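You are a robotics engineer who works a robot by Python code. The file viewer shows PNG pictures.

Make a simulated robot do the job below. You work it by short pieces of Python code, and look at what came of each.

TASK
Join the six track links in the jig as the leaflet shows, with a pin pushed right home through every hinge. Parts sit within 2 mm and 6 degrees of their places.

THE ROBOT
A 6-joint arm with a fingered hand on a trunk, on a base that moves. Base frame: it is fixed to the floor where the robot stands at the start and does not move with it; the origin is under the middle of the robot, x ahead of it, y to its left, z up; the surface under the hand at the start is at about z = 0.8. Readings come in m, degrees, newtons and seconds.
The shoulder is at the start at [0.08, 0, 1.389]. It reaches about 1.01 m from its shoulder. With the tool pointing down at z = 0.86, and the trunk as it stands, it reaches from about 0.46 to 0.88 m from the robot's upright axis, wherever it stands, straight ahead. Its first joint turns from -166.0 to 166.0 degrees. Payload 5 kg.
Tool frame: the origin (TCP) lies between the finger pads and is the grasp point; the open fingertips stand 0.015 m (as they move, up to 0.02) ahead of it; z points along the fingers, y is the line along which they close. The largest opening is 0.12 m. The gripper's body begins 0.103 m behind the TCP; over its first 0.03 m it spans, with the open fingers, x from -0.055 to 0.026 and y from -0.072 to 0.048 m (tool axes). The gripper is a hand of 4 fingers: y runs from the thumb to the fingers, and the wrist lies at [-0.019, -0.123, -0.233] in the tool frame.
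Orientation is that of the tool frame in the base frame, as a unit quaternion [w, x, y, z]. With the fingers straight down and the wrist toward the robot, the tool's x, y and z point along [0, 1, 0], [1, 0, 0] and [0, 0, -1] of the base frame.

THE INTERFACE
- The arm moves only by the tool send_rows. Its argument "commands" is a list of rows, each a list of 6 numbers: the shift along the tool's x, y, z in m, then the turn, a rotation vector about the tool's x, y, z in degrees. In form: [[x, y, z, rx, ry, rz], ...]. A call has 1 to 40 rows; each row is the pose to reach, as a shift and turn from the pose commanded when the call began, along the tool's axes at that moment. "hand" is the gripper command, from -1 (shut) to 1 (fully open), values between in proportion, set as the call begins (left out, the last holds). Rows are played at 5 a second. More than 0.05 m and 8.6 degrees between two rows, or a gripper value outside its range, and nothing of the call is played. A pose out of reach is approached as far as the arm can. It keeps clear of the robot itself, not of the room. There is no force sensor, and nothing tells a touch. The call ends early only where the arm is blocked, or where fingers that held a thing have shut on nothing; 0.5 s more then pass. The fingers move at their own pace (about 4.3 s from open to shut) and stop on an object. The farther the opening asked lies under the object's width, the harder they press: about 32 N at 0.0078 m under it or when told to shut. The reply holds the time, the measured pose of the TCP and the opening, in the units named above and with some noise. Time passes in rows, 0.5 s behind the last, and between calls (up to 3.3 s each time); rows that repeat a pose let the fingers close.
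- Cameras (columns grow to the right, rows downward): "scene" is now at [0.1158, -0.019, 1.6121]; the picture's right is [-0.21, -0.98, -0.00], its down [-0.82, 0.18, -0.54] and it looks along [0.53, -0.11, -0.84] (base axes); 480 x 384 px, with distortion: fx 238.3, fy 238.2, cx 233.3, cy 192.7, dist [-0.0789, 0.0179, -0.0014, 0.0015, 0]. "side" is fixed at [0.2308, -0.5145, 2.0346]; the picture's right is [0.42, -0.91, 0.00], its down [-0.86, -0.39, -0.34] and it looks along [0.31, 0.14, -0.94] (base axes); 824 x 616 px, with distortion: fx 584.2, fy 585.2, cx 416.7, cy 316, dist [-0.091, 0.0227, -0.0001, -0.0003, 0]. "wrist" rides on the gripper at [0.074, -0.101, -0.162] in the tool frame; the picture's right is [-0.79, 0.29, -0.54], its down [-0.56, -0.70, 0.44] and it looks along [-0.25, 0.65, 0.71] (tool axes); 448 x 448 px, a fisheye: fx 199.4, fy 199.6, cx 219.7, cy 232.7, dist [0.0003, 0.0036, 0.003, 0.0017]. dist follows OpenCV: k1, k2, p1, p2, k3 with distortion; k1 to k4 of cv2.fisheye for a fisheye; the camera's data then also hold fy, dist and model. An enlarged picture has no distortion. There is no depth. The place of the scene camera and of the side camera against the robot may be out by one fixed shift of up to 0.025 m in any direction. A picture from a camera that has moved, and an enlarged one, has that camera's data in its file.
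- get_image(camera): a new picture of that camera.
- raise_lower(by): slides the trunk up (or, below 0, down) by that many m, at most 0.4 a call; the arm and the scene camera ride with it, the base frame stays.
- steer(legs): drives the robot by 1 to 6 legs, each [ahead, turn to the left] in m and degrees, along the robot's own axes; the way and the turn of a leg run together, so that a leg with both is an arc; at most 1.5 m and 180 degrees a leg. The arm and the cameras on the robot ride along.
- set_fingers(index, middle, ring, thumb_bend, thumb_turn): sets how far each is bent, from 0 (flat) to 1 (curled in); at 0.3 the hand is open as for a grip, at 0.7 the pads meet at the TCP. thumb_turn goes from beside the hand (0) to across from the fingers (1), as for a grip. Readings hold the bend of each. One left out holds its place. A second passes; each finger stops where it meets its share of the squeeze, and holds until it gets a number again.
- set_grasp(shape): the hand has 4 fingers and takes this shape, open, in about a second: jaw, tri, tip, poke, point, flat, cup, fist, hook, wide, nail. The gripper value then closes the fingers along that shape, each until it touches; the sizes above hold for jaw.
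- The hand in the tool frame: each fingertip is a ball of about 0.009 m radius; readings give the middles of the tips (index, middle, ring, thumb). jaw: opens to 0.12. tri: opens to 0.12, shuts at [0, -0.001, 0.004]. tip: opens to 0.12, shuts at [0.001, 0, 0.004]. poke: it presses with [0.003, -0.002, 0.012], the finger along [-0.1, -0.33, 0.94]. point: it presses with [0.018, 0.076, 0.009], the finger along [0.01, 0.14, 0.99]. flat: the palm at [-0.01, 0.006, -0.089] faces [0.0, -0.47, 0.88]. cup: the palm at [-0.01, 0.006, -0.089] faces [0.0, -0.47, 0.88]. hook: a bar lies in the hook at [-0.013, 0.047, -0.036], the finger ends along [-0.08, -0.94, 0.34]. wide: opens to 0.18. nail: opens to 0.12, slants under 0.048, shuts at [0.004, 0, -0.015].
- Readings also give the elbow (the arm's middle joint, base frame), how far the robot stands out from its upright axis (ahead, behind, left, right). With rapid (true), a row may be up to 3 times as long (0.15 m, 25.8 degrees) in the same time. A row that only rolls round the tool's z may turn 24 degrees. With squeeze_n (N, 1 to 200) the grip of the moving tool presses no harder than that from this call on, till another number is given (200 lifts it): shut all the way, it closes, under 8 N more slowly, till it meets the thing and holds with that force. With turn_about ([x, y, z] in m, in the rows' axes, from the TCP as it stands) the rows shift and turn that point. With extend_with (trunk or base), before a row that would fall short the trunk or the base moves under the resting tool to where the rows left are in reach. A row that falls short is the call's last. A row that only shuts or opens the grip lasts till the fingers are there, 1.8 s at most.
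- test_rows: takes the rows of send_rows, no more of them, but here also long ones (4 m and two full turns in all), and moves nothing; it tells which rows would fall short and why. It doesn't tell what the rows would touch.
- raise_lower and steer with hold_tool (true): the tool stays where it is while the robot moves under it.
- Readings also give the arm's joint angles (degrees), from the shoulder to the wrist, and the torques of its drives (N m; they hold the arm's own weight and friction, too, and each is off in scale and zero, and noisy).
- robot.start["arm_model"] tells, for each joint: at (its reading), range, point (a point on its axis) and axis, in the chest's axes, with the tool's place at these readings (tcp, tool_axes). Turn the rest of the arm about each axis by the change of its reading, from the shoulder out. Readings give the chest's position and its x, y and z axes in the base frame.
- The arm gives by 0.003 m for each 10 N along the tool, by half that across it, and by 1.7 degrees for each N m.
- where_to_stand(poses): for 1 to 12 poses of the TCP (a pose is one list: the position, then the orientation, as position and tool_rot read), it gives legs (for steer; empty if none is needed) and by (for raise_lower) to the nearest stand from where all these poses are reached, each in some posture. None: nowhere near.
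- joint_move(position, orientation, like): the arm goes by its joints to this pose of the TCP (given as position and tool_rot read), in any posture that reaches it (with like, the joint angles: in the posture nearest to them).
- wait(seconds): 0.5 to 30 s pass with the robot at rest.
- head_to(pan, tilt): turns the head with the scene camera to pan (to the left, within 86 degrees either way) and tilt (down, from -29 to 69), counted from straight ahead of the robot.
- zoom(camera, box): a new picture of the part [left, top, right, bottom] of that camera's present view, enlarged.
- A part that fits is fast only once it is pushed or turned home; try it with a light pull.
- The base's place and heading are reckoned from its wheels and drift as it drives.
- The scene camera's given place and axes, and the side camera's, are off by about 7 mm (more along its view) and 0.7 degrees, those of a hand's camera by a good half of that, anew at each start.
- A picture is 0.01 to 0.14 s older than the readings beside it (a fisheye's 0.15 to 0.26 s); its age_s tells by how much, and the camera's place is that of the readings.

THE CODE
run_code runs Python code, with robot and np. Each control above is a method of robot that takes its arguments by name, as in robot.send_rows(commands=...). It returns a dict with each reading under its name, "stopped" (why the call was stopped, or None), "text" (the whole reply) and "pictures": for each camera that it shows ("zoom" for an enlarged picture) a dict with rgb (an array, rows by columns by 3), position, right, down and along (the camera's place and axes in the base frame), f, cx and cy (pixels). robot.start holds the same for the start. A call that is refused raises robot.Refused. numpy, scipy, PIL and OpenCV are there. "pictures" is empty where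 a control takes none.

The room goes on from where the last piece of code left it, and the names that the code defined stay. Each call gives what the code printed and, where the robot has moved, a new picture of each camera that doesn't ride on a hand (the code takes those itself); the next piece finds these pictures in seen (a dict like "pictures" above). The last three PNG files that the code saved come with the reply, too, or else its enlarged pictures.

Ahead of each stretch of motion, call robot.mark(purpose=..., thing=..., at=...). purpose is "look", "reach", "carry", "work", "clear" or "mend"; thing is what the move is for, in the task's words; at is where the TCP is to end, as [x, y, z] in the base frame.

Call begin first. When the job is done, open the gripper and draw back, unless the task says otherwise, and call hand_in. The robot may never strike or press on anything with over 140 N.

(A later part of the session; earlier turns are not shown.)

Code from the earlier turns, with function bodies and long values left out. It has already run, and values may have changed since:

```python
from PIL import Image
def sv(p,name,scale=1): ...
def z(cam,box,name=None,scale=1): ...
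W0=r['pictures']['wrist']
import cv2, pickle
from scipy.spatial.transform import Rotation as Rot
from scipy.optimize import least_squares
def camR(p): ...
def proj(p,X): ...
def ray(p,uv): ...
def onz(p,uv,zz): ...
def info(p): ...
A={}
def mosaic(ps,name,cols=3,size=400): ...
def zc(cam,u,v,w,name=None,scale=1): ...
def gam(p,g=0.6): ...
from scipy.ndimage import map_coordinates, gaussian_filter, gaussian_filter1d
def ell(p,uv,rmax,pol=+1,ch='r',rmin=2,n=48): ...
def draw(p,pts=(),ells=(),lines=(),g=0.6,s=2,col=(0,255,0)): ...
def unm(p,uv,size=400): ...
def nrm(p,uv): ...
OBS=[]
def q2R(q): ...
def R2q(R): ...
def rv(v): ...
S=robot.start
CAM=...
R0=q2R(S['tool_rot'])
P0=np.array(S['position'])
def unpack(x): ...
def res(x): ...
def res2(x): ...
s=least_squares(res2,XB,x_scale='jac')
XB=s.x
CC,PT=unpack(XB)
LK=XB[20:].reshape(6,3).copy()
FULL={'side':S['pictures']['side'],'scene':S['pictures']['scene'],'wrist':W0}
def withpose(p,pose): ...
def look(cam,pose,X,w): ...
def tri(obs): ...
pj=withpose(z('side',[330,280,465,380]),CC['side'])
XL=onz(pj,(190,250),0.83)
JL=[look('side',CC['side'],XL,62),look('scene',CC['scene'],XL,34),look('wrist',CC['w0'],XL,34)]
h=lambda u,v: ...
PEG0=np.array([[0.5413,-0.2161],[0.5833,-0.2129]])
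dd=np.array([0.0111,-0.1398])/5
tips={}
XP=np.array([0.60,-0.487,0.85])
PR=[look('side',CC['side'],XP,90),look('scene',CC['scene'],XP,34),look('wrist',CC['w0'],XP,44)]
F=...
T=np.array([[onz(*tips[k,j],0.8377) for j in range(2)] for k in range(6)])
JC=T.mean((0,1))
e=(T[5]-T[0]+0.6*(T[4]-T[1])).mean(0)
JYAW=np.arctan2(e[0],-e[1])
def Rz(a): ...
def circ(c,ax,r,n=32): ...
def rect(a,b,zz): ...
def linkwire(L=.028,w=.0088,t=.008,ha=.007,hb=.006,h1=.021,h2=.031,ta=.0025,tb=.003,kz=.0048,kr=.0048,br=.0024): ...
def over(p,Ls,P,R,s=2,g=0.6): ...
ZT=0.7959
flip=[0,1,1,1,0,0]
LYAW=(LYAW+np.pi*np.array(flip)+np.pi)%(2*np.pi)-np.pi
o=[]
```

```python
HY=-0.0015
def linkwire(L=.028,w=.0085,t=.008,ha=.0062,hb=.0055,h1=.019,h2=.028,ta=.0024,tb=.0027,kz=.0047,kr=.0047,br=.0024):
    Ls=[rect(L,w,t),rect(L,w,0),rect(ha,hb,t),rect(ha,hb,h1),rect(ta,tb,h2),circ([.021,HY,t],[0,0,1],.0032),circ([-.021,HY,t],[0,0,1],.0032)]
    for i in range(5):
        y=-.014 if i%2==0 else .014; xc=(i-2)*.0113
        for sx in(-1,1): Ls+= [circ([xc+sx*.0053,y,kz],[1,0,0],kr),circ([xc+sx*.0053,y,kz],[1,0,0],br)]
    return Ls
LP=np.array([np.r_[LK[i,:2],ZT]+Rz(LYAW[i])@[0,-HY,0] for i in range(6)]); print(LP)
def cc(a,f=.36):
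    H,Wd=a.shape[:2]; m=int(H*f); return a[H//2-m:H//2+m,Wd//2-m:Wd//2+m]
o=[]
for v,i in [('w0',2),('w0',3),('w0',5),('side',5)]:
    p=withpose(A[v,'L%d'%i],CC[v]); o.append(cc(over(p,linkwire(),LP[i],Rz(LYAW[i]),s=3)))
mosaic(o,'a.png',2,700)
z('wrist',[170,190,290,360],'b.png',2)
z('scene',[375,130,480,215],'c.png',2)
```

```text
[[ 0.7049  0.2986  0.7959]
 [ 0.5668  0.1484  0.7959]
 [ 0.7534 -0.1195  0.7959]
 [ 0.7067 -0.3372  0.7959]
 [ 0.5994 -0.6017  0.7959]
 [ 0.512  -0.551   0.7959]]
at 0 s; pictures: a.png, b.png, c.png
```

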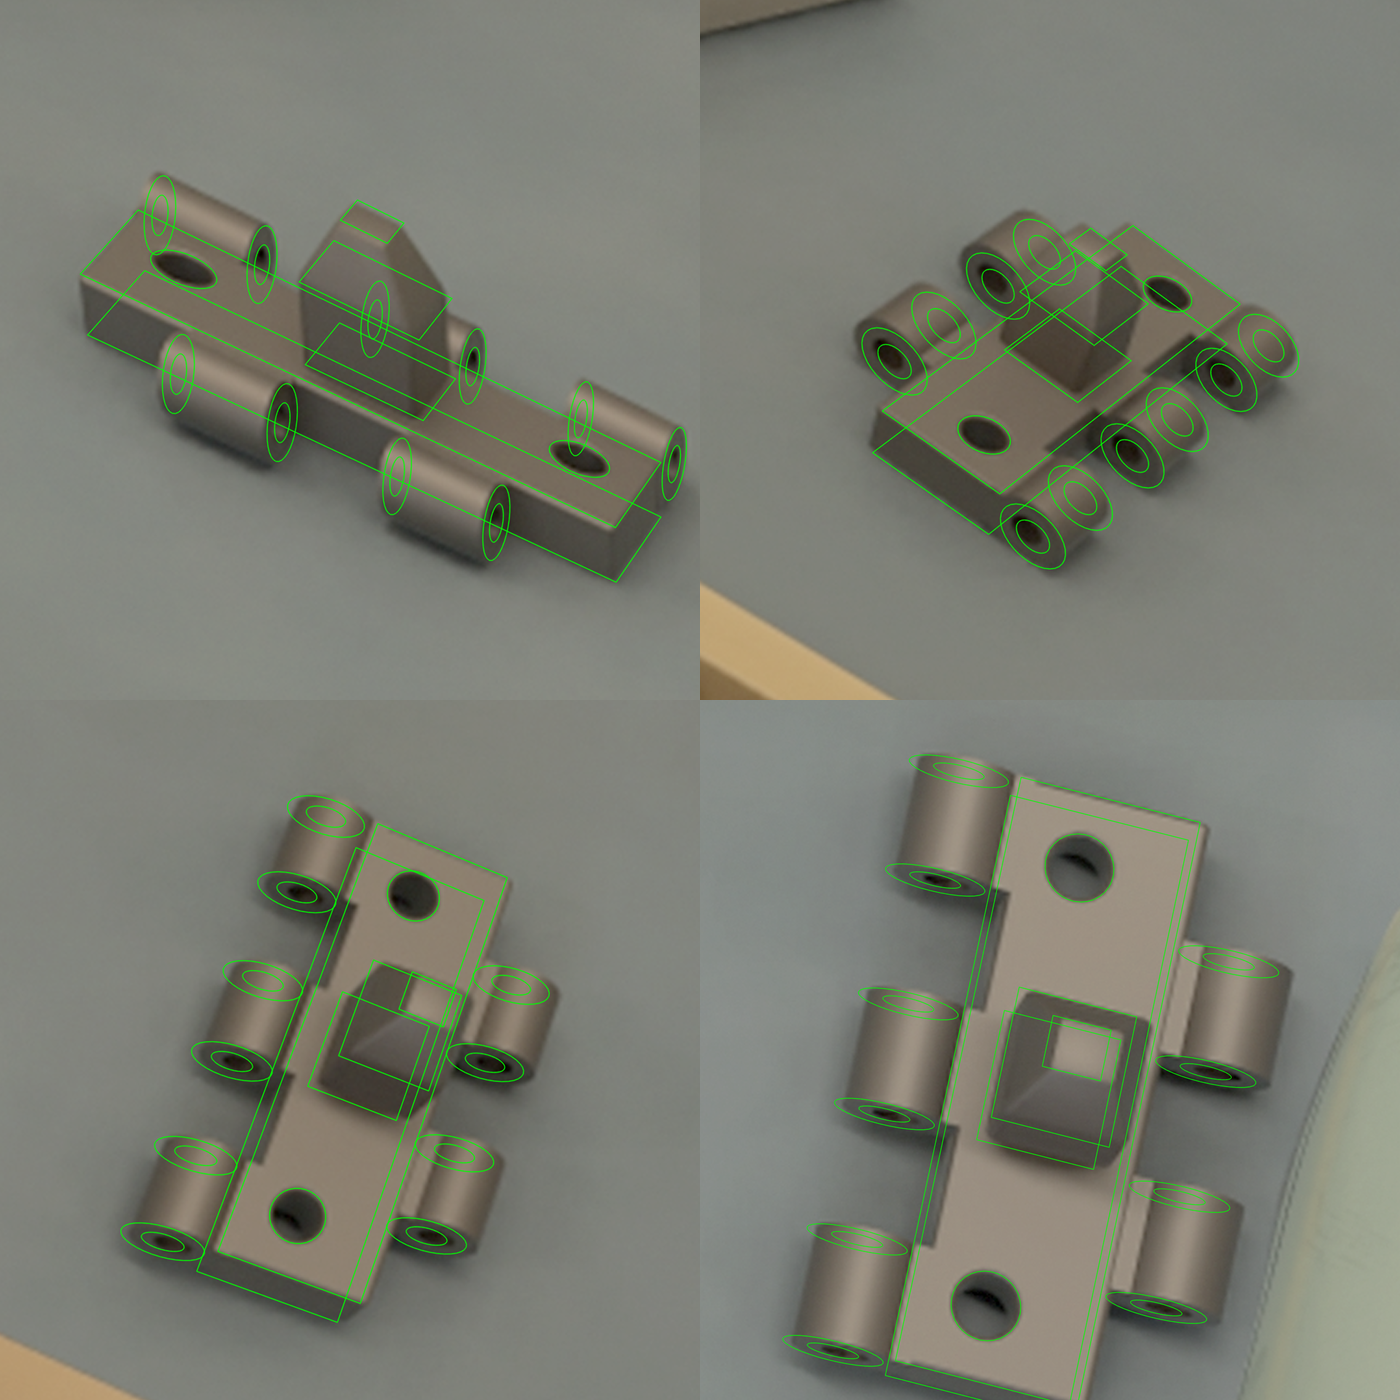

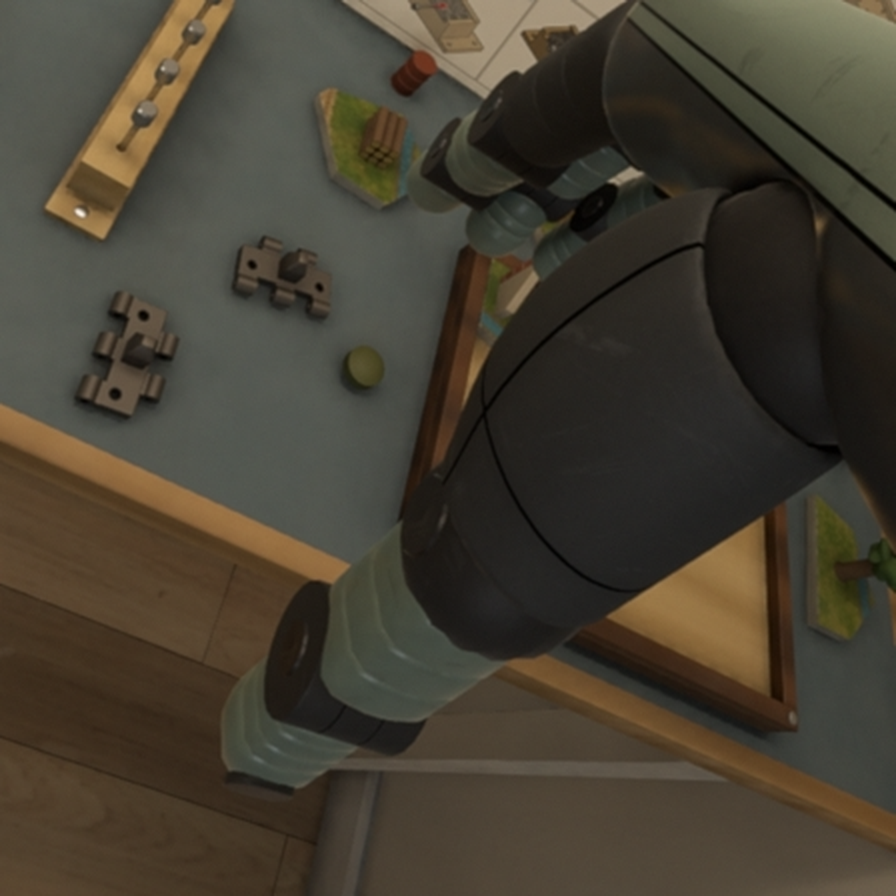

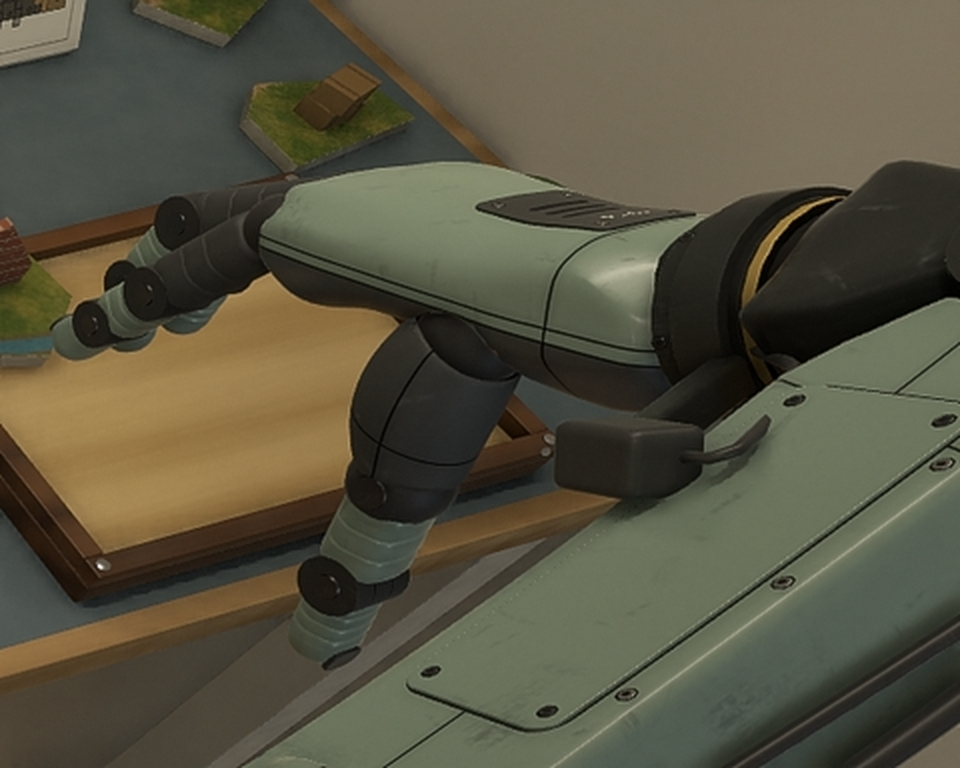

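```python
AM=S['arm_model']; IDX=[0,1,3,4,5,6]
Q0=np.radians(np.array(AM['at'])[IDX]); PTS=np.array(AM['point'])[IDX]; AX=np.array(AM['axis'])[IDX]; AX=AX/np.linalg.norm(AX,axis=1)[:,None]
LIM=np.radians(np.array(AM['range'])[IDX]); TCP0=np.array(AM['tcp']); U,_,Vt=np.linalg.svd(np.array(AM['tool_axes']).T); TR0=U@Vt
CH=np.array([0,0,1.3891])
def fk(q,full=False):
    R=np.eye(3); t=np.zeros(3); J=[]; 
    for i in range(6):
        J.append((R@PTS[i]+t+CH,R@AX[i]))
        Ri=rv(AX[i]*(q[i]-Q0[i])); t=R@(PTS[i]-Ri@PTS[i])+t; R=R@Ri
    P=R@TCP0+t+CH
    return (P,R@TR0,J) if full else (P,R@TR0)
def ik(P,R,q,lim=False):
    q=np.array(q,float)
    for it in range(80):
        p,r,J=fk(q,True); e=np.r_[P-p,0.3*Rot.from_matrix(R@r.T).as_rotvec()]
        if np.linalg.norm(e)<1e-5: return q,True
        Jm=np.array([np.r_[np.cross(a,p-c),0.3*a] for c,a in J]).T
        dq=Jm.T@np.linalg.solve(Jm@Jm.T+1e-5*np.eye(6),e); q=q+dq*min(1,0.3/np.abs(dq).max())
        if lim: q=np.clip(q,LIM[:,0],LIM[:,1])
    return q,False
def allik(P,R,n=25):
    rng=np.random.default_rng(0); sols=[]
    for i in range(n):
        q,ok=ik(P,R,np.r_[-np.arctan2(P[1],P[0]),0.8,1.0,rng.uniform(LIM[3:,0],LIM[3:,1])],True)
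        if ok and not any(np.abs(q-s).max()<0.02 for s in sols): sols.append(q)
    return sols
def Rdown(psi):
    psi=np.radians(psi); y=np.array([np.cos(psi),np.sin(psi),0]); zz=np.array([0,0,-1.]); return np.array([np.cross(y,zz),y,zz]).T
JY=np.degrees(JYAW); RJ=Rz(JYAW); ZF=0.8300
def slot(k): return np.r_[JC[:2],ZF]+RJ@[0,(2.5-k)*0.028-HY,0]
def sh(s): return [np.round(np.degrees(q)).astype(int).tolist() for q in s]
for i in range(6):
    for d in ([0,180] if i<5 else [0,90,180,270]):
        psi=np.degrees(LYAW[i])+d; print('L',i,d,round(psi),sh(allik(LP[i]+[0,0,0.022],Rdown(psi),10)),sh(allik(LP[i]+[0,0,0.12],Rdown(psi),10)))
for k in (0,5):
    for d in (0,90,180,270): print('slot',k,d,sh(allik(slot(k)+[0,0,0.022],Rdown(JY+d),10)))
```

```text
L 0 0 -65 [] [[-36, 52, 42, -37, -99, 96], [-36, 52, 42, 143, 99, -84]]
L 0 180 115 [] []
L 1 0 83 [[-3, 17, 87, 37, -95, -75], [-3, 17, 87, -143, 95, 106]] [[-3, 20, 99, 38, -107, -65], [-3, 20, 99, -142, 107, 115]]
L 1 180 263 [] []
L 2 0 112 [] []
L 2 180 292 [[1, 36, 56, 146, 77, -110], [1, 36, 56, -34, -77, 70]] [[1, 37, 71, 146, 91, -119], [1, 37, 71, -34, -91, 61]]
L 3 0 0 [[35, 37, 53, 23, -61, -41], [35, 37, 53, -157, 61, 139]] [[35, 38, 68, 21, -76, -35], [35, 38, 68, -159, 76, 145]]
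L 3 180 180 [] []
L 4 0 -73 [] [[46, 49, 46, -18, -63, 31], [46, 49, 46, 162, 63, -149]]
L 4 180 107 [] []
L 5 0 -170 [] []
L 5 90 -80 [[48, 31, 64, -21, -64, 36], [48, 31, 64, 159, 64, -144]] [[48, 33, 78, -19, -78, 30], [48, 33, 78, 161, 78, -150]]
L 5 180 10 [[62, 56, 15, 39, -65, -87], [62, 56, 15, -141, 65, 93]] [[62, 48, 49, 35, -85, -71], [62, 48, 49, -145, 85, 109]]
L 5 270 100 [] []
slot 0 0 [[34, 9, 102, 22, -82, -36], [34, 9, 102, -158, 82, 144]]
slot 0 90 []
slot 0 180 []
slot 0 270 [[12, 13, 97, 144, 97, -115], [12, 13, 97, -36, -97, 65]]
slot 5 0 [[46, 23, 83, 28, -81, -49], [46, 23, 83, -152, 81, 131]]
slot 5 90 []
slot 5 180 []
slot 5 270 [[27, 21, 86, -31, -86, 55], [27, 21, 86, 149, 86, -125]]
at 0 s; pictures: none, as the robot has not moved
```

```python
def psirange(P,dz,tilt=0):
    P=P-[0,0,dz]; az=np.degrees(np.arctan2(P[1],P[0]-0.08)); Rt=rv([0,np.radians(tilt),0])
    q,ok=ik(P,Rdown(az)@Rt,np.radians([-az,30,70,0,-80,0]))
    if not ok: return None
    out=[]
    for sg in(-1,1):
        qq=q.copy(); last=None
        for d in range(0,185,5):
            qq,ok=ik(P,Rdown(az+sg*d)@Rt,qq)
            if not ok or (qq<LIM[:,0]).any() or (qq>LIM[:,1]).any(): break
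            last=round(az+sg*d)
        out.append(last)
    return out
for nm,P in [('L%d (%d)'%(i,np.degrees(LYAW[i])),LP[i]+[0,0,.022]) for i in range(6)]+[('s%d'%k,slot(k)+[0,0,.022]) for k in (0,5)]:
    print(nm,[(dz,psirange(P,dz)) for dz in (0.15,0.1,0.05,0,-0.05,-0.1,-0.15,-0.2,-0.3)])
```

```text
L0 (-64) [(0.15, [11, 26]), (0.1, [-24, 61]), (0.05, [-44, 76]), (0, [-54, 91]), (-0.05, [-64, 101]), (-0.1, [-74, 111]), (-0.15, [-84, 116]), (-0.2, [-89, 121]), (-0.3, [-44, 126])]
L1 (83) [(0.15, [-103, 117]), (0.1, [-128, 147]), (0.05, [-118, 187]), (0, [-88, 132]), (-0.05, [-73, 112]), (-0.1, [-58, 97]), (-0.15, [-48, 87]), (-0.2, [-33, 72]), (-0.3, [None, None])]
L2 (112) [(0.15, [-40, 0]), (0.1, [-65, 30]), (0.05, [-80, 45]), (0, [-95, 55]), (-0.05, [-105, 70]), (-0.1, [-115, 75]), (-0.15, [-120, 85]), (-0.2, [-110, 90]), (-0.3, [-80, 95])]
L3 (0) [(0.15, None), (0.1, [-68, -8]), (0.05, [-88, 12]), (0, [-98, 27]), (-0.05, [-113, 37]), (-0.1, [-118, 47]), (-0.15, [-128, 52]), (-0.2, [-133, 57]), (-0.3, [-108, 62])]
L4 (-73) [(0.15, None), (0.1, None), (0.05, None), (0, None), (-0.05, [-89, -29]), (-0.1, [-99, -14]), (-0.15, [-109, -9]), (-0.2, [-114, -4]), (-0.3, [-119, 6])]
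L5 (-169) [(0.15, None), (0.1, [-97, -22]), (0.05, [-117, -7]), (0, [-132, 8]), (-0.05, [-142, 18]), (-0.1, [-147, 28]), (-0.15, [-157, 33]), (-0.2, [-162, 38]), (-0.3, [-127, 43])]
s0 [(0.15, [-149, 86]), (0.1, [-174, 111]), (0.05, [-139, 146]), (0, [-119, 81]), (-0.05, [-109, 66]), (-0.1, [-94, 51]), (-0.15, [-79, 36]), (-0.2, [-64, 21]), (-0.3, [None, None])]
s5 [(0.15, [-121, 34]), (0.1, [-141, 49]), (0.05, [-156, 64]), (0, [-166, 79]), (-0.05, [-136, 94]), (-0.1, [-121, 64]), (-0.15, [-111, 49]), (-0.2, [-96, 34]), (-0.3, [None, None])]
at 0 s; pictures: none, as the robot has not moved
```

```python
def tilted(psi,t): return Rdown(psi)@rv([0,np.radians(t),0])
print('x_tool z for tilt +20',tilted(0,20)[:,0])
for i in (2,5,0,4):
  for t in (-30,-20,-10,10,20,30):
    print('L',i,t,[(dz,psirange(LP[i]+[0,0,.022],dz,t)) for dz in (0,-0.05,-0.1,-0.15)])
for t in (-30,-20,-10,10,20,30):
    print('slot',t,[(k,dz,psirange(slot(k)+[0,0,.05],dz,t)) for k in (0,5) for dz in (-0.05,-0.1,-0.15)])
def Rrack(hdg,a):
    a=np.radians(a); hh=np.array([np.cos(np.radians(hdg)),np.sin(np.radians(hdg)),0]); dn=np.array([0,0,-1.])
    zz=np.cos(a)*dn+np.sin(a)*hh; xx=np.sin(a)*dn-np.cos(a)*hh; return np.array([xx,np.cross(zz,xx),zz]).T
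def Rjig(a,roll=0):
    a=np.radians(a); zz=np.array([np.cos(a),0,-np.sin(a)]); xx=np.array([np.sin(a),0,np.cos(a)])
    return RJ@rv([np.radians(roll),0,0])@np.array([xx,np.cross(zz,xx),zz]).T
def hinge(k): return slot(k)+RJ@[-0.028,-0.014,0.0046]
def sh1(P,R): return [q for q in sh(allik(P,R,8)) if abs(q[3])<=95]
for dz in (0,-0.1):
  for a in (45,60,-50):
    for k in (0,4):
        for b in (0.07,0.005): print('jig',dz,a,k,b,sh1(hinge(k)-RJ[:,0]*b-[0,0,dz],Rjig(a)))
  for hd in (0,-45,-135,-160,180):
    for px in (0.59,0.72): print('rack',dz,hd,px,sh1(np.array([px,-0.487,0.861-dz]),Rrack(hd,50)))
```

```text
x_tool z for tilt +20 [0.     0.9397 0.342 ]
L 2 -30 [(0, [-45, 100]), (-0.05, [-50, 110]), (-0.1, [-60, 120]), (-0.15, [-65, 125])]
L 2 -20 [(0, [-60, 90]), (-0.05, [-70, 100]), (-0.1, [-75, 110]), (-0.15, [-85, 115])]
L 2 -10 [(0, [-75, 75]), (-0.05, [-85, 85]), (-0.1, [-95, 95]), (-0.15, [-105, 105])]
L 2 10 [(0, [-110, 40]), (-0.05, [-120, 50]), (-0.1, [-130, 55]), (-0.15, [-135, 65])]
L 2 20 [(0, [-120, 25]), (-0.05, [-130, 35]), (-0.1, [-135, 40]), (-0.15, [-145, 45])]
L 2 30 [(0, [-125, 10]), (-0.05, [-135, 20]), (-0.1, [-140, 25]), (-0.15, [-145, 35])]
L 5 -30 [(0, [-77, 53]), (-0.05, [-87, 63]), (-0.1, [-97, 68]), (-0.15, [-102, 78])]
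L 5 -20 [(0, [-92, 43]), (-0.05, [-102, 53]), (-0.1, [-112, 58]), (-0.15, [-117, 68])]
L 5 -10 [(0, [-112, 28]), (-0.05, [-122, 38]), (-0.1, [-132, 48]), (-0.15, [-137, 53])]
L 5 10 [(0, [-147, -12]), (-0.05, [-157, -2]), (-0.1, [-162, 8]), (-0.15, [-172, 13])]
L 5 20 [(0, [-157, -22]), (-0.05, [-167, -17]), (-0.1, [-172, -7]), (-0.15, [-177, -2])]
L 5 30 [(0, [-162, -37]), (-0.05, [-172, -27]), (-0.1, [-177, -22]), (-0.15, [-182, -17])]
L 0 -30 [(0, [-4, 136]), (-0.05, [-14, 141]), (-0.1, [-19, 151]), (-0.15, [-29, 156])]
L 0 -20 [(0, [-19, 126]), (-0.05, [-29, 136]), (-0.1, [-39, 141]), (-0.15, [-44, 146])]
L 0 -10 [(0, [-34, 106]), (-0.05, [-49, 121]), (-0.1, [-54, 126]), (-0.15, [-64, 136])]
L 0 10 [(0, [-69, 71]), (-0.05, [-79, 81]), (-0.1, [-89, 91]), (-0.15, [-94, 96])]
L 0 20 [(0, [-84, 56]), (-0.05, [-89, 66]), (-0.1, [-99, 71]), (-0.15, [-104, 81])]
L 0 30 [(0, [-89, 46]), (-0.05, [-94, 51]), (-0.1, [-104, 61]), (-0.15, [-109, 66])]
L 4 -30 [(0, None), (-0.05, [-49, 31]), (-0.1, [-59, 36]), (-0.15, [-64, 46])]
L 4 -20 [(0, None), (-0.05, [-59, 11]), (-0.1, [-69, 21]), (-0.15, [-74, 31])]
L 4 -10 [(0, None), (-0.05, [-69, -9]), (-0.1, [-79, 1]), (-0.15, [-89, 11])]
L 4 10 [(0, None), (-0.05, [-109, -39]), (-0.1, [-119, -29]), (-0.15, [-129, -24])]
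L 4 20 [(0, None), (-0.05, [-124, -49]), (-0.1, [-134, -39]), (-0.15, [-144, -34])]
L 4 30 [(0, None), (-0.05, None), (-0.1, [-144, -49]), (-0.15, [-154, -39])]
slot -30 [(0, -0.05, [-74, 91]), (0, -0.1, [-69, 81]), (0, -0.15, [-59, 71]), (5, -0.05, [-121, 94]), (5, -0.1, [-96, 84]), (5, -0.15, [-86, 74])]
slot -20 [(0, -0.05, [-79, 81]), (0, -0.1, [-69, 71]), (0, -0.15, [-59, 56]), (5, -0.05, [-116, 84]), (5, -0.1, [-101, 74]), (5, -0.15, [-86, 64])]
slot -10 [(0, -0.05, [-89, 71]), (0, -0.1, [-79, 56]), (0, -0.15, [-64, 41]), (5, -0.05, [-121, 79]), (5, -0.1, [-106, 64]), (5, -0.15, [-91, 49])]
slot 10 [(0, -0.05, [-114, 51]), (0, -0.1, [-99, 36]), (0, -0.15, [-89, 21]), (5, -0.05, [-141, 74]), (5, -0.1, [-126, 49]), (5, -0.15, [-116, 34])]
slot 20 [(0, -0.05, [-124, 41]), (0, -0.1, [-114, 26]), (0, -0.15, [-104, 16]), (5, -0.05, [-151, 49]), (5, -0.1, [-141, 59]), (5, -0.15, [-131, 29])]
slot 30 [(0, -0.05, [-139, 36]), (0, -0.1, [-129, 26]), (0, -0.15, [-119, 16]), (5, -0.05, [-161, 29]), (5, -0.1, [-151, 34]), (5, -0.15, [-141, 29])]
jig 0 45 0 0.07 [[33, -21, 116, -12, -40, 74]]
jig 0 45 0 0.005 [[25, -13, 110, -20, -44, 84]]
jig 0 45 4 0.07 [[49, -9, 106, 9, -42, 49]]
jig 0 45 4 0.005 [[41, -3, 101, -2, -42, 61]]
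jig 0 60 0 0.07 [[27, -15, 118, -20, -61, 72]]
jig 0 60 0 0.005 [[21, -7, 111, -24, -65, 77]]
jig 0 60 4 0.07 [[43, -5, 109, -7, -59, 54]]
jig 0 60 4 0.005 [[36, 2, 102, -13, -59, 62]]
jig 0 -50 0 0.07 []
jig 0 -50 0 0.005 []
jig 0 -50 4 0.07 []
jig 0 -50 4 0.005 []
rack 0 0 0.59 []
rack 0 0 0.72 []
rack 0 -45 0.59 [[56, 25, 69, 52, -64, -130]]
rack 0 -45 0.72 [[46, 42, 40, 55, -48, -135]]
rack 0 -135 0.59 [[28, 36, 50, -57, -65, 15]]
rack 0 -135 0.72 []
rack 0 -160 0.59 []
rack 0 -160 0.72 []
rack 0 180 0.59 []
rack 0 180 0.72 []
jig -0.1 45 0 0.07 [[33, -19, 131, -9, -58, 69]]
jig -0.1 45 0 0.005 [[25, -11, 125, -16, -61, 77]]
jig -0.1 45 4 0.07 [[49, -7, 121, 7, -59, 52]]
jig -0.1 45 4 0.005 [[41, -1, 115, -1, -59, 61]]
jig -0.1 60 0 0.07 [[27, -11, 132, -18, -79, 65]]
jig -0.1 60 0 0.005 [[21, -3, 124, -22, -81, 70]]
jig -0.1 60 4 0.07 [[43, -1, 122, -6, -76, 51]]
jig -0.1 60 4 0.005 [[36, 6, 115, -12, -76, 58]]
jig -0.1 -50 0 0.07 [[27, -2, 55, 14, 77, 111]]
jig -0.1 -50 0 0.005 [[21, 7, 43, 19, 80, 107]]
jig -0.1 -50 4 0.07 [[43, 11, 38, 1, 79, 124]]
jig -0.1 -50 4 0.005 []
rack -0.1 0 0.59 [[61, 60, 22, 57, -98, -169]]
rack -0.1 0 0.72 []
rack -0.1 -45 0.59 [[56, 27, 84, 48, -74, -117]]
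rack -0.1 -45 0.72 [[46, 40, 61, 45, -60, -117]]
rack -0.1 -135 0.59 [[28, 36, 68, -52, -75, 0]]
rack -0.1 -135 0.72 []
rack -0.1 -160 0.59 [[27, 59, 24, -59, -85, 33]]
rack -0.1 -160 0.72 []
rack -0.1 180 0.59 []
rack -0.1 180 0.72 []
at 0 s; pictures: none, as the robot has not moved
```

```python
from scipy.spatial.transform import Slerp
CMD=[np.array([0.4245,-0.5747,1.0455]),Rdown(0)]
LOG=[]; LAST=[S]
def ang(Ra,Rb): return np.degrees(np.linalg.norm(Rot.from_matrix(Ra.T@Rb).as_rotvec()))
def plan(wps,v=0.035,w=7.5,blend=0.025,nmin=2):
    # wps: list of (P,R[,v]); returns poses for rows, corners rounded, eased at both ends
    P=[CMD[0]]; Rs=[CMD[1]]; t=[0]
    for wp in wps:
        vv=wp[2] if len(wp)>2 else v
        t.append(t[-1]+max(np.linalg.norm(wp[0]-P[-1])/vv,ang(Rs[-1],wp[1])/w,1e-3)); P.append(np.array(wp[0],float)); Rs.append(wp[1])
    t=np.array(t); P=np.array(P); Tt=t[-1]; sl=Slerp(t,Rot.from_matrix(np.array(Rs)))
    ramp=min(2.0,Tt); n=max(nmin,int(np.ceil(Tt+ramp))); tau=np.linspace(0,Tt+ramp,n+1)[1:]
    out=[]
    for x in tau:
        ss=np.clip(np.linspace(x-ramp,x,21),0,Tt)
        out.append((np.array([np.interp(ss,t,P[:,i]).mean() for i in range(3)]),sl(ss).mean().as_matrix()))
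    out[-1]=(P[-1],Rs[-1]); return out
def torows(poses): return [[float(a) for a in np.r_[CMD[1].T@(p-CMD[0]),np.degrees(Rot.from_matrix(CMD[1].T@R).as_rotvec())]] for p,R in poses]
def rep(r):
    print('t',r['time_s'],'stopped',r['stopped'],'pos',r['position'],'d(mm)',np.round((np.array(r['position'])-CMD[0])*1000,1),'drot',np.round(np.degrees(Rot.from_matrix(q2R(r['tool_rot'])@CMD[1].T).as_rotvec()),2),'gap',r['finger_gap'])
    print('  q',r['joint angles'],'tq',r['joint torques'],'chest',r['chest position'],'\n  tips',r['fingertips'])
def play(poses,**kw):
    r=robot.send_rows(commands=torows(poses),**kw); CMD[0],CMD[1]=np.array(poses[-1][0]),poses[-1][1]
    LAST[0]=r; LOG.append((CMD[0].copy(),CMD[1].copy(),{k:v for k,v in r.items() if k!='pictures'})); rep(r)
    if r['stopped']: print(r['text']); raise RuntimeError('stopped')
    return r
def test(poses):
    r=robot.test_rows(commands=torows(poses)); print('test',len(poses),r['text']); return r
HORN=np.array([0,0.0008,0])
R5=Rdown(np.degrees(LYAW[5])+90); G5=LP[5]+Rz(LYAW[5])@HORN+[0,0,0.0235]
ps=plan([(G5+[0,0,0.045],R5)]); r=test(ps)
robot.mark(purpose='reach',thing='track link 1',at=[float(a) for a in G5])
r=robot.set_grasp(shape='tip'); print(r['text'])
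r=play(ps,hand=-0.47); print(r['text']); print(r['pictures'].keys())
r=robot.get_image(camera='wrist'); W=r['pictures']['wrist']; sv(W,'a.png',2)
```

```text
test 13 every row is in reach
fingertips at the last pose, as now bent (base frame): [[0.532, -0.618, 0.86], [0.51, -0.622, 0.859], [0.489, -0.626, 0.864], [0.5, -0.484, 0.862]]
time_s: 0.9
position: [0.4257, -0.5753, 1.046]
tool_rot: [0.0, 0.707, 0.707, 0.0]
finger_gap: 0.1164
shape: tip
bend: [0.32, 0.9, 0.94, 0.3, 0.97]
fingertips: [[0.0001, 0.0636, 0.005], [-0.0127, -0.0044, -0.0503], [-0.0336, -0.0084, -0.0624], [0.0, -0.0704, 0.0031]]
joint angles: [69.6, 46.6, 0.0, 74.2, 35.4, -103.2, -55.7]
joint torques: [-1.29, 28.18, 2.64, 9.94, 1.17, 0.79, 0.2]
elbow: [0.1932, -0.3032, 1.1394]
trunk travel left (down, up): [-0.668, 0.172]
robot x, y, heading: [-0.0006, 0.0067, -0.2]
stands out: [0.501, 0.296, 0.338, 0.648]
chest position: [0.0006, 0.0005, 1.3891]
chest axes: [[1.0, 0.0, 0.0], [0.0, 1.0, 0.0002], [0.0, -0.0002, 1.0]]
head pan, tilt: [-12.3, 57.2]
t 4.0 stopped None pos [0.5119, -0.5517, 0.8649] d(mm) [-0.2  0.1  0.5] drot [ 0.14 -0.33  0.  ] gap 0.0303
  q [48.2, 31.3, 0.0, 71.3, -19.3, -70.9, 33.0] tq [-1.35, 25.39, 2.78, 11.42, -0.59, 1.36, 0.34] chest [0.0006, 0.0007, 1.3891] 
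  tips [[0.0, 0.0239, 0.0048], [-0.0109, -0.0036, -0.0553], [-0.0337, -0.0077, -0.0651], [0.0003, -0.0256, 0.0043]]
time_s: 4.0
position: [0.5119, -0.5517, 0.8649]
tool_rot: [-0.001, 0.996, 0.088, 0.003]
finger_gap: 0.0303
shape: tip
bend: [0.59, 0.93, 0.95, 0.6, 1.0]
fingertips: [[0.0, 0.0239, 0.0048], [-0.0109, -0.0036, -0.0553], [-0.0337, -0.0077, -0.0651], [0.0003, -0.0256, 0.0043]]
joint angles: [48.2, 31.3, 0.0, 71.3, -19.3, -70.9, 33.0]
joint torques: [-1.35, 25.39, 2.78, 11.42, -0.59, 1.36, 0.34]
elbow: [0.2418, -0.1815, 1.0607]
joints allow a turn about the tool's z of: [60.0, -90.0]
trunk travel left (down, up): [-0.668, 0.172]
robot x, y, heading: [-0.0006, 0.0067, -0.2]
stands out: [0.58, 0.296, 0.338, 0.607]
chest position: [0.0006, 0.0007, 1.3891]
chest axes: [[1.0, 0.0, 0.0], [0.0, 1.0, 0.0001], [0.0, -0.0001, 1.0]]
head pan, tilt: [-12.3, 57.2]
dict_keys([])
at 4 s; pictures: scene, side, a.png
```

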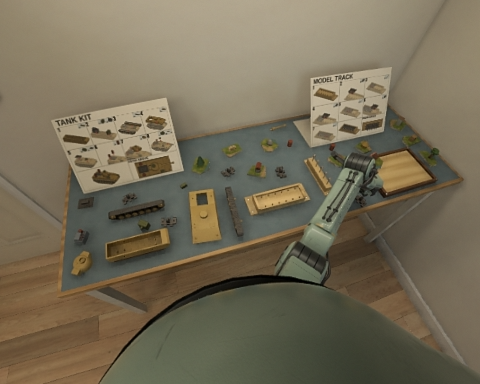

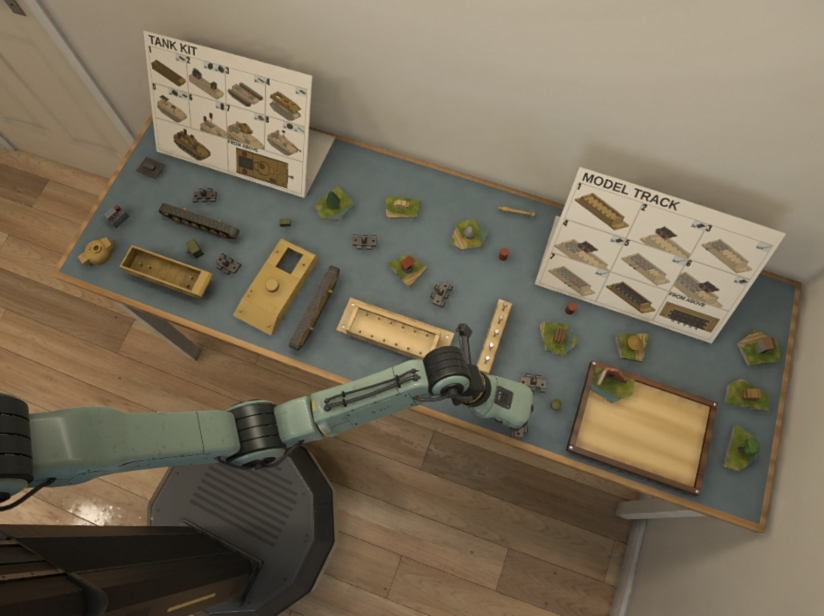

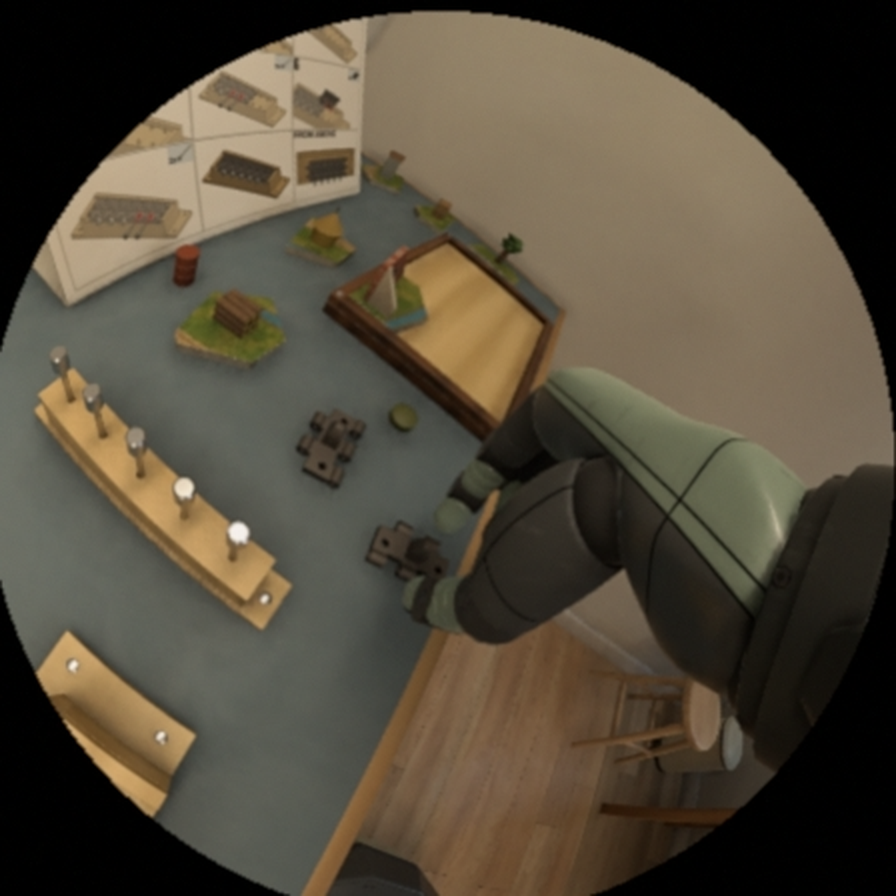

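```python
LM={}  # name -> (X, radius, kind)
for i in range(6):
    for j in range(2): LM['L%d_%d'%(i,j)]=(PT['L%d_%d'%(i,j)],0.0032,'hole')
def rectify(p,X,half=0.012,res=0.0001,ax=None):
    n=int(half/res); g=np.arange(-n,n+1)*res; uu,vv=np.meshgrid(g,g)
    e1,e2=(np.array([1.,0,0]),np.array([0,-1.,0])) if ax is None else ax
    Pw=X+uu.reshape(-1,1)*e1+vv.reshape(-1,1)*e2; uv=proj(p,Pw).astype(np.float32)
    im=cv2.remap(np.asarray(p['rgb']).astype('uint8'),uv[:,0].reshape(uu.shape),uv[:,1].reshape(uu.shape),cv2.INTER_CUBIC)
    return im,(lambda c:X+(c[0]-n)*res*e1+(c[1]-n)*res*e2),n
def detect(p,X,rad,kind,search=0.004,ax=None):
    im,back,n=rectify(p,X,half=rad*1.8+search,ax=ax); a=im.astype(np.float32); rp=rad/0.0001
    ch={'hole':'r','screw':'br','top':'g'}[kind]; pol=1 if kind=='hole' else -1
    g={'r':np.log(a[...,0]+10),'br':a[...,2]/(a[...,0]+5),'g':a.mean(2)/100}[ch]
    k=int(rp*1.45); yy,xx=np.mgrid[-k:k+1,-k:k+1]; rr=np.hypot(xx,yy)
    ins=(rr<rp*0.95)&(rr>rp*0.5); ou=(rr>rp*1.05)&(rr<rp*1.4); K=(pol*(ou/ou.sum()-ins/ins.sum())).astype(np.float32)
    m=cv2.filter2D(g,-1,K); yy,xx=np.mgrid[-n:n+1,-n:n+1]; m[np.hypot(xx,yy)>search/0.0001]=-9
    iy,ix=np.unravel_index(m.argmax(),m.shape)
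    c,e,sd=ell({'rgb':im},(ix,iy),rp*1.3,pol=pol,ch=ch,rmin=rp*0.72)
    ok=sd<0.6 and abs(e[1][0]/2/rp-1)<0.13 and abs(e[1][1]/2/rp-1)<(0.35 if kind=='screw' else 0.13)
    Xd=back(c); return ok,proj(p,Xd)[0],Xd,draw({'rgb':im},ells=[e],s=1,col=(0,255,0) if ok else (255,0,0)),(np.round(np.array(e[1])/10,2),round(float(sd),2))
def pnp(obs,pose,sp=0.01,sr=0.02):
    def f(x):
        Pc=pose[0]+x[:3]; Rc=rv(x[3:])@pose[1]; r=[]
        for X,xy,sg in obs:
            c=(X-Pc)@Rc; d=np.r_[xy,1]; d/=np.linalg.norm(d); r+=list(np.cross(d,c)/sg)
        return np.r_[r,x[:3]/sp,x[3:]/sr]
    s=least_squares(f,np.zeros(6),x_scale=1e-3,loss='soft_l1',f_scale=2)
    rs=np.linalg.norm(s.fun[:-6].reshape(-1,3),axis=1)*np.array([o[2] for o in obs])*1000
    return (pose[0]+s.x[:3],rv(s.x[3:])@pose[1]),rs,np.sqrt(np.diag(np.linalg.inv(s.jac.T@s.jac)))
# screws from the side camera
o=[]
JO=np.r_[JC[:2],0]
cand={'sj0':[0.6002,-0.1661],'sj1':[0.5443,-0.1705],'sj2':onz(pj,(716,347),0.804)[:2],'sj3':onz(pj,(665,486),0.804)[:2],'sr':onz(PR[0],(358,502),0.804)[:2]}
for k,xy in cand.items():
    X=np.r_[xy,0.8039]; p=pj if k=='sj3' else (PR[0] if k=='sr' else look('side',CC['side'],X,60))
    ok,uv,Xd,im,inf=detect(p,X,0.0035,'screw'); print(k,ok,Xd,inf); o.append(im); LM[k]=(Xd,0.0035,'screw'); OBS.append(('side',k,nrm(p,uv)))
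p=PR[2]; ok,uv,Xd,im,inf=detect(p,LM['sr'][0],0.0035,'screw'); print('sr w0',Xd,inf); OBS.append(('w0','sr',nrm(p,uv)))
p=withpose(A['w_jig'],CC['w0'])
for k in('sj2','sj3'):
    ok,uv,Xd,im,inf=detect(p,LM[k][0],0.0035,'screw'); print(k,'w0',Xd,inf)
VIEWS=[]
def locate(cam='wrist',pose=None,names=None,search=0.004,fn=None,maxang=66,maxd=0.6):
    r=robot.get_image(camera=cam); Wp=r['pictures'][cam]; nom=(np.array(Wp['position']),camR(Wp))
    if pose is None: pose=nom
    zs={}
    for k,(X,rad,kind) in LM.items():
        if names and k not in names: continue
        c=(X-pose[0])@pose[1]; d=np.linalg.norm(c)
        if np.degrees(np.arccos(c[2]/d))>maxang or (cam=='wrist' and d>maxd): continue
        try: zs[k]=look(cam,pose,X,{'wrist':max(24,min(60,9/d)),'scene':26,'side':50}[cam])
        except robot.Refused as e: pass
    for it in range(2):
        obs=[];nm=[];ims=[]
        for k,p in zs.items():
            X,rad,kind=LM[k]; p=withpose(p,pose)
            try: ok,uv,Xd,im,inf=detect(p,X,rad,kind,search if it==0 else 0.0015)
            except Exception as e: continue
            ims.append(im)
            if ok: obs.append((X,nrm(p,uv),0.0001 if kind!='screw' else 0.00015)); nm.append(k)
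        if obs: pose,rs,sd=pnp(obs,pose)
    if fn: mosaic(ims,fn,6,180)
    print('locate',dict(zip(nm,np.round(rs,2).tolist())),'sd',np.round(sd*[1e3,1e3,1e3,57,57,57],2))
    if cam=='wrist':
        VIEWS.append(dict(cmd=(CMD[0].copy(),CMD[1].copy()),nom=nom,pose=pose,obs=[(k,o[1]) for k,o in zip(nm,obs)],read=(np.array(LAST[0]['position']),q2R(LAST[0]['tool_rot'])),q=LAST[0]['joint angles'],chest=LAST[0]['chest position']))
        print(' cam in cmd tool',CMD[1].T@(pose[0]-CMD[0]),'vs nominal',(pose[0]-nom[0])*1000,np.degrees(Rot.from_matrix(pose[1]@nom[1].T).as_rotvec()))
    return pose
VIEWS.append(dict(cmd=(np.array([0.4245,-0.5747,1.0455]),Rdown(0)),nom=CAM['w0'],pose=CC['w0'],obs=[(n,xy) for v,n,xy in OBS if v=='w0'],read=(P0,R0),q=S['joint angles'],chest=S['chest position']))
WP=locate(search=0.009,fn='a.png')
pf=withpose(z('wrist',[175,235,255,315],'b.png',2),WP)
```

```text
sj0 True [ 0.6005 -0.166   0.8039] (array([6.53, 6.77]), 0.23)
sj1 True [ 0.5446 -0.1704  0.8039] (array([6.39, 6.73]), 0.28)
sj2 True [ 0.6185 -0.3914  0.8039] (array([6.53, 6.66]), 0.25)
sj3 True [ 0.5626 -0.3959  0.8039] (array([6.13, 6.37]), 0.5)
sr True [ 0.5638 -0.4929  0.8039] (array([6.15, 6.54]), 0.26)
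sr w0 [ 0.5632 -0.4931  0.8039] (array([6.2 , 6.31]), 0.54)
sj2 w0 [ 0.6176 -0.3911  0.8039] (array([5.47, 6.08]), 0.79)
sj3 w0 [ 0.5619 -0.3959  0.8039] (array([5.36, 6.1 ]), 0.72)
locate {'L4_0': 0.09, 'sj2': 0.05, 'sj3': 0.12, 'sr': 0.45} sd [2.56 1.07 0.49 0.24 0.65 0.05]
 cam in cmd tool [ 0.0747 -0.0962 -0.1623] vs nominal [ 2.3192 -4.2721  2.1792] [ 0.5222 -0.1469 -0.0329]
at 4 s; pictures: a.png, b.png
```

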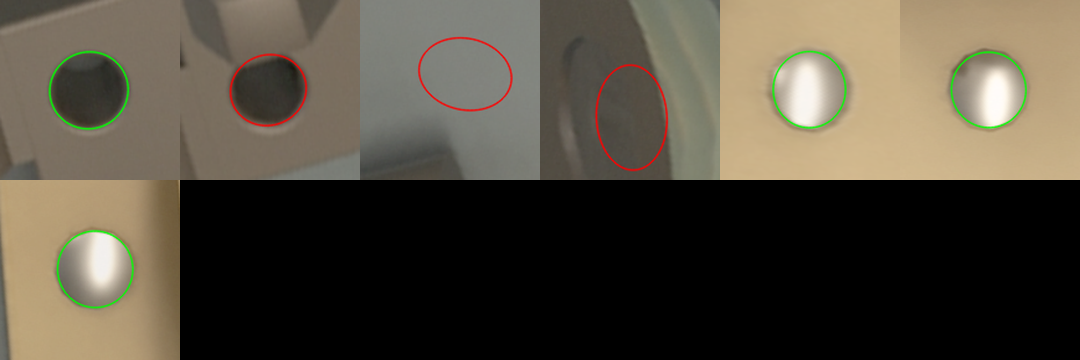

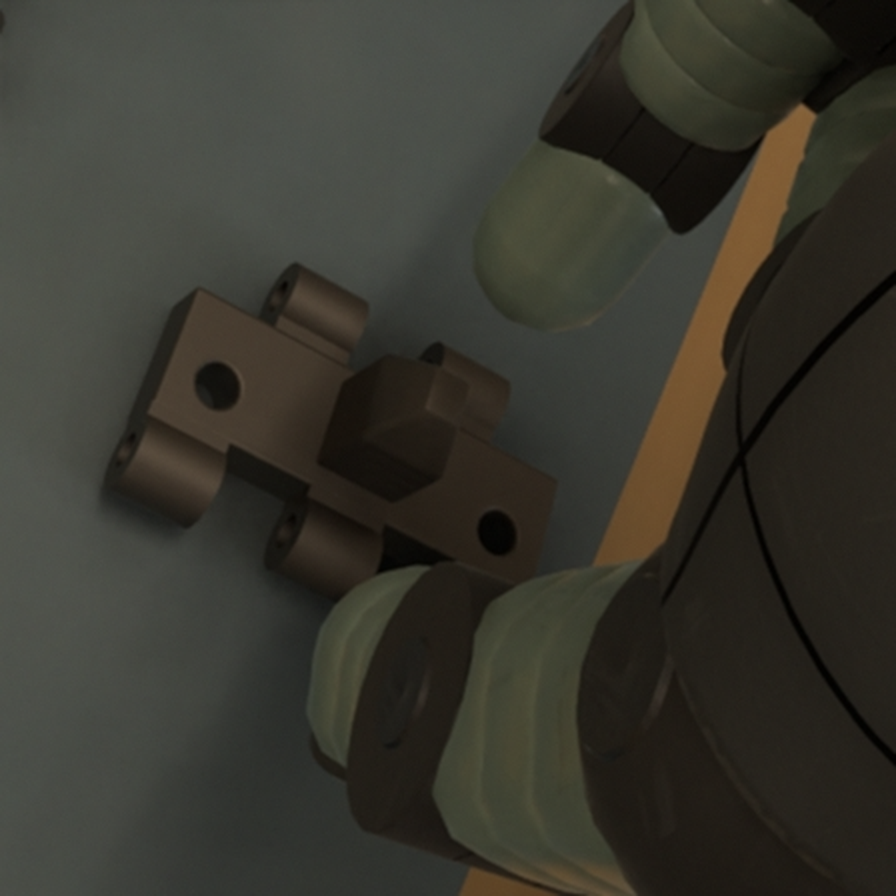

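```python
Image.fromarray(over(pf,linkwire(),LP[5],Rz(LYAW[5]))).save('a.png')
p=look('side',CC['side'],LP[5],130); Image.fromarray(over(p,linkwire(),LP[5],Rz(LYAW[5]),s=1)).save('b.png')
p=look('scene',CC['scene'],LP[5],80); Image.fromarray(over(p,linkwire(),LP[5],Rz(LYAW[5]))).save('c.png')
print(info(pf)); print(info(W))
```

```text
{'position': array([ 0.5688, -0.444 ,  1.0267]), 'right': array([-0.73  , -0.4294,  0.5317]), 'down': array([-0.6716,  0.5952, -0.4412]), 'along': array([-0.127 , -0.6792, -0.7229]), 'f': 1032.3, 'cx': 250.5, 'cy': -12.0, 'age_s': 0.177, 'rgb': (448, 448, 3)}
{'position': array([ 0.5665, -0.4397,  1.0245]), 'right': array([-0.7283, -0.425 ,  0.5375]), 'down': array([-0.673 ,  0.5908, -0.4449]), 'along': array([-0.1285, -0.6858, -0.7163]), 'f': 199.4, 'cx': 219.7, 'cy': 232.7, 'fy': 199.6, 'dist': array([0.0003, 0.0036, 0.003 , 0.0017]), 'model': 'fisheye', 'age_s': 0.177, 'rgb': (448, 448, 3)}
at 4 s; pictures: a.png, b.png, c.png
```

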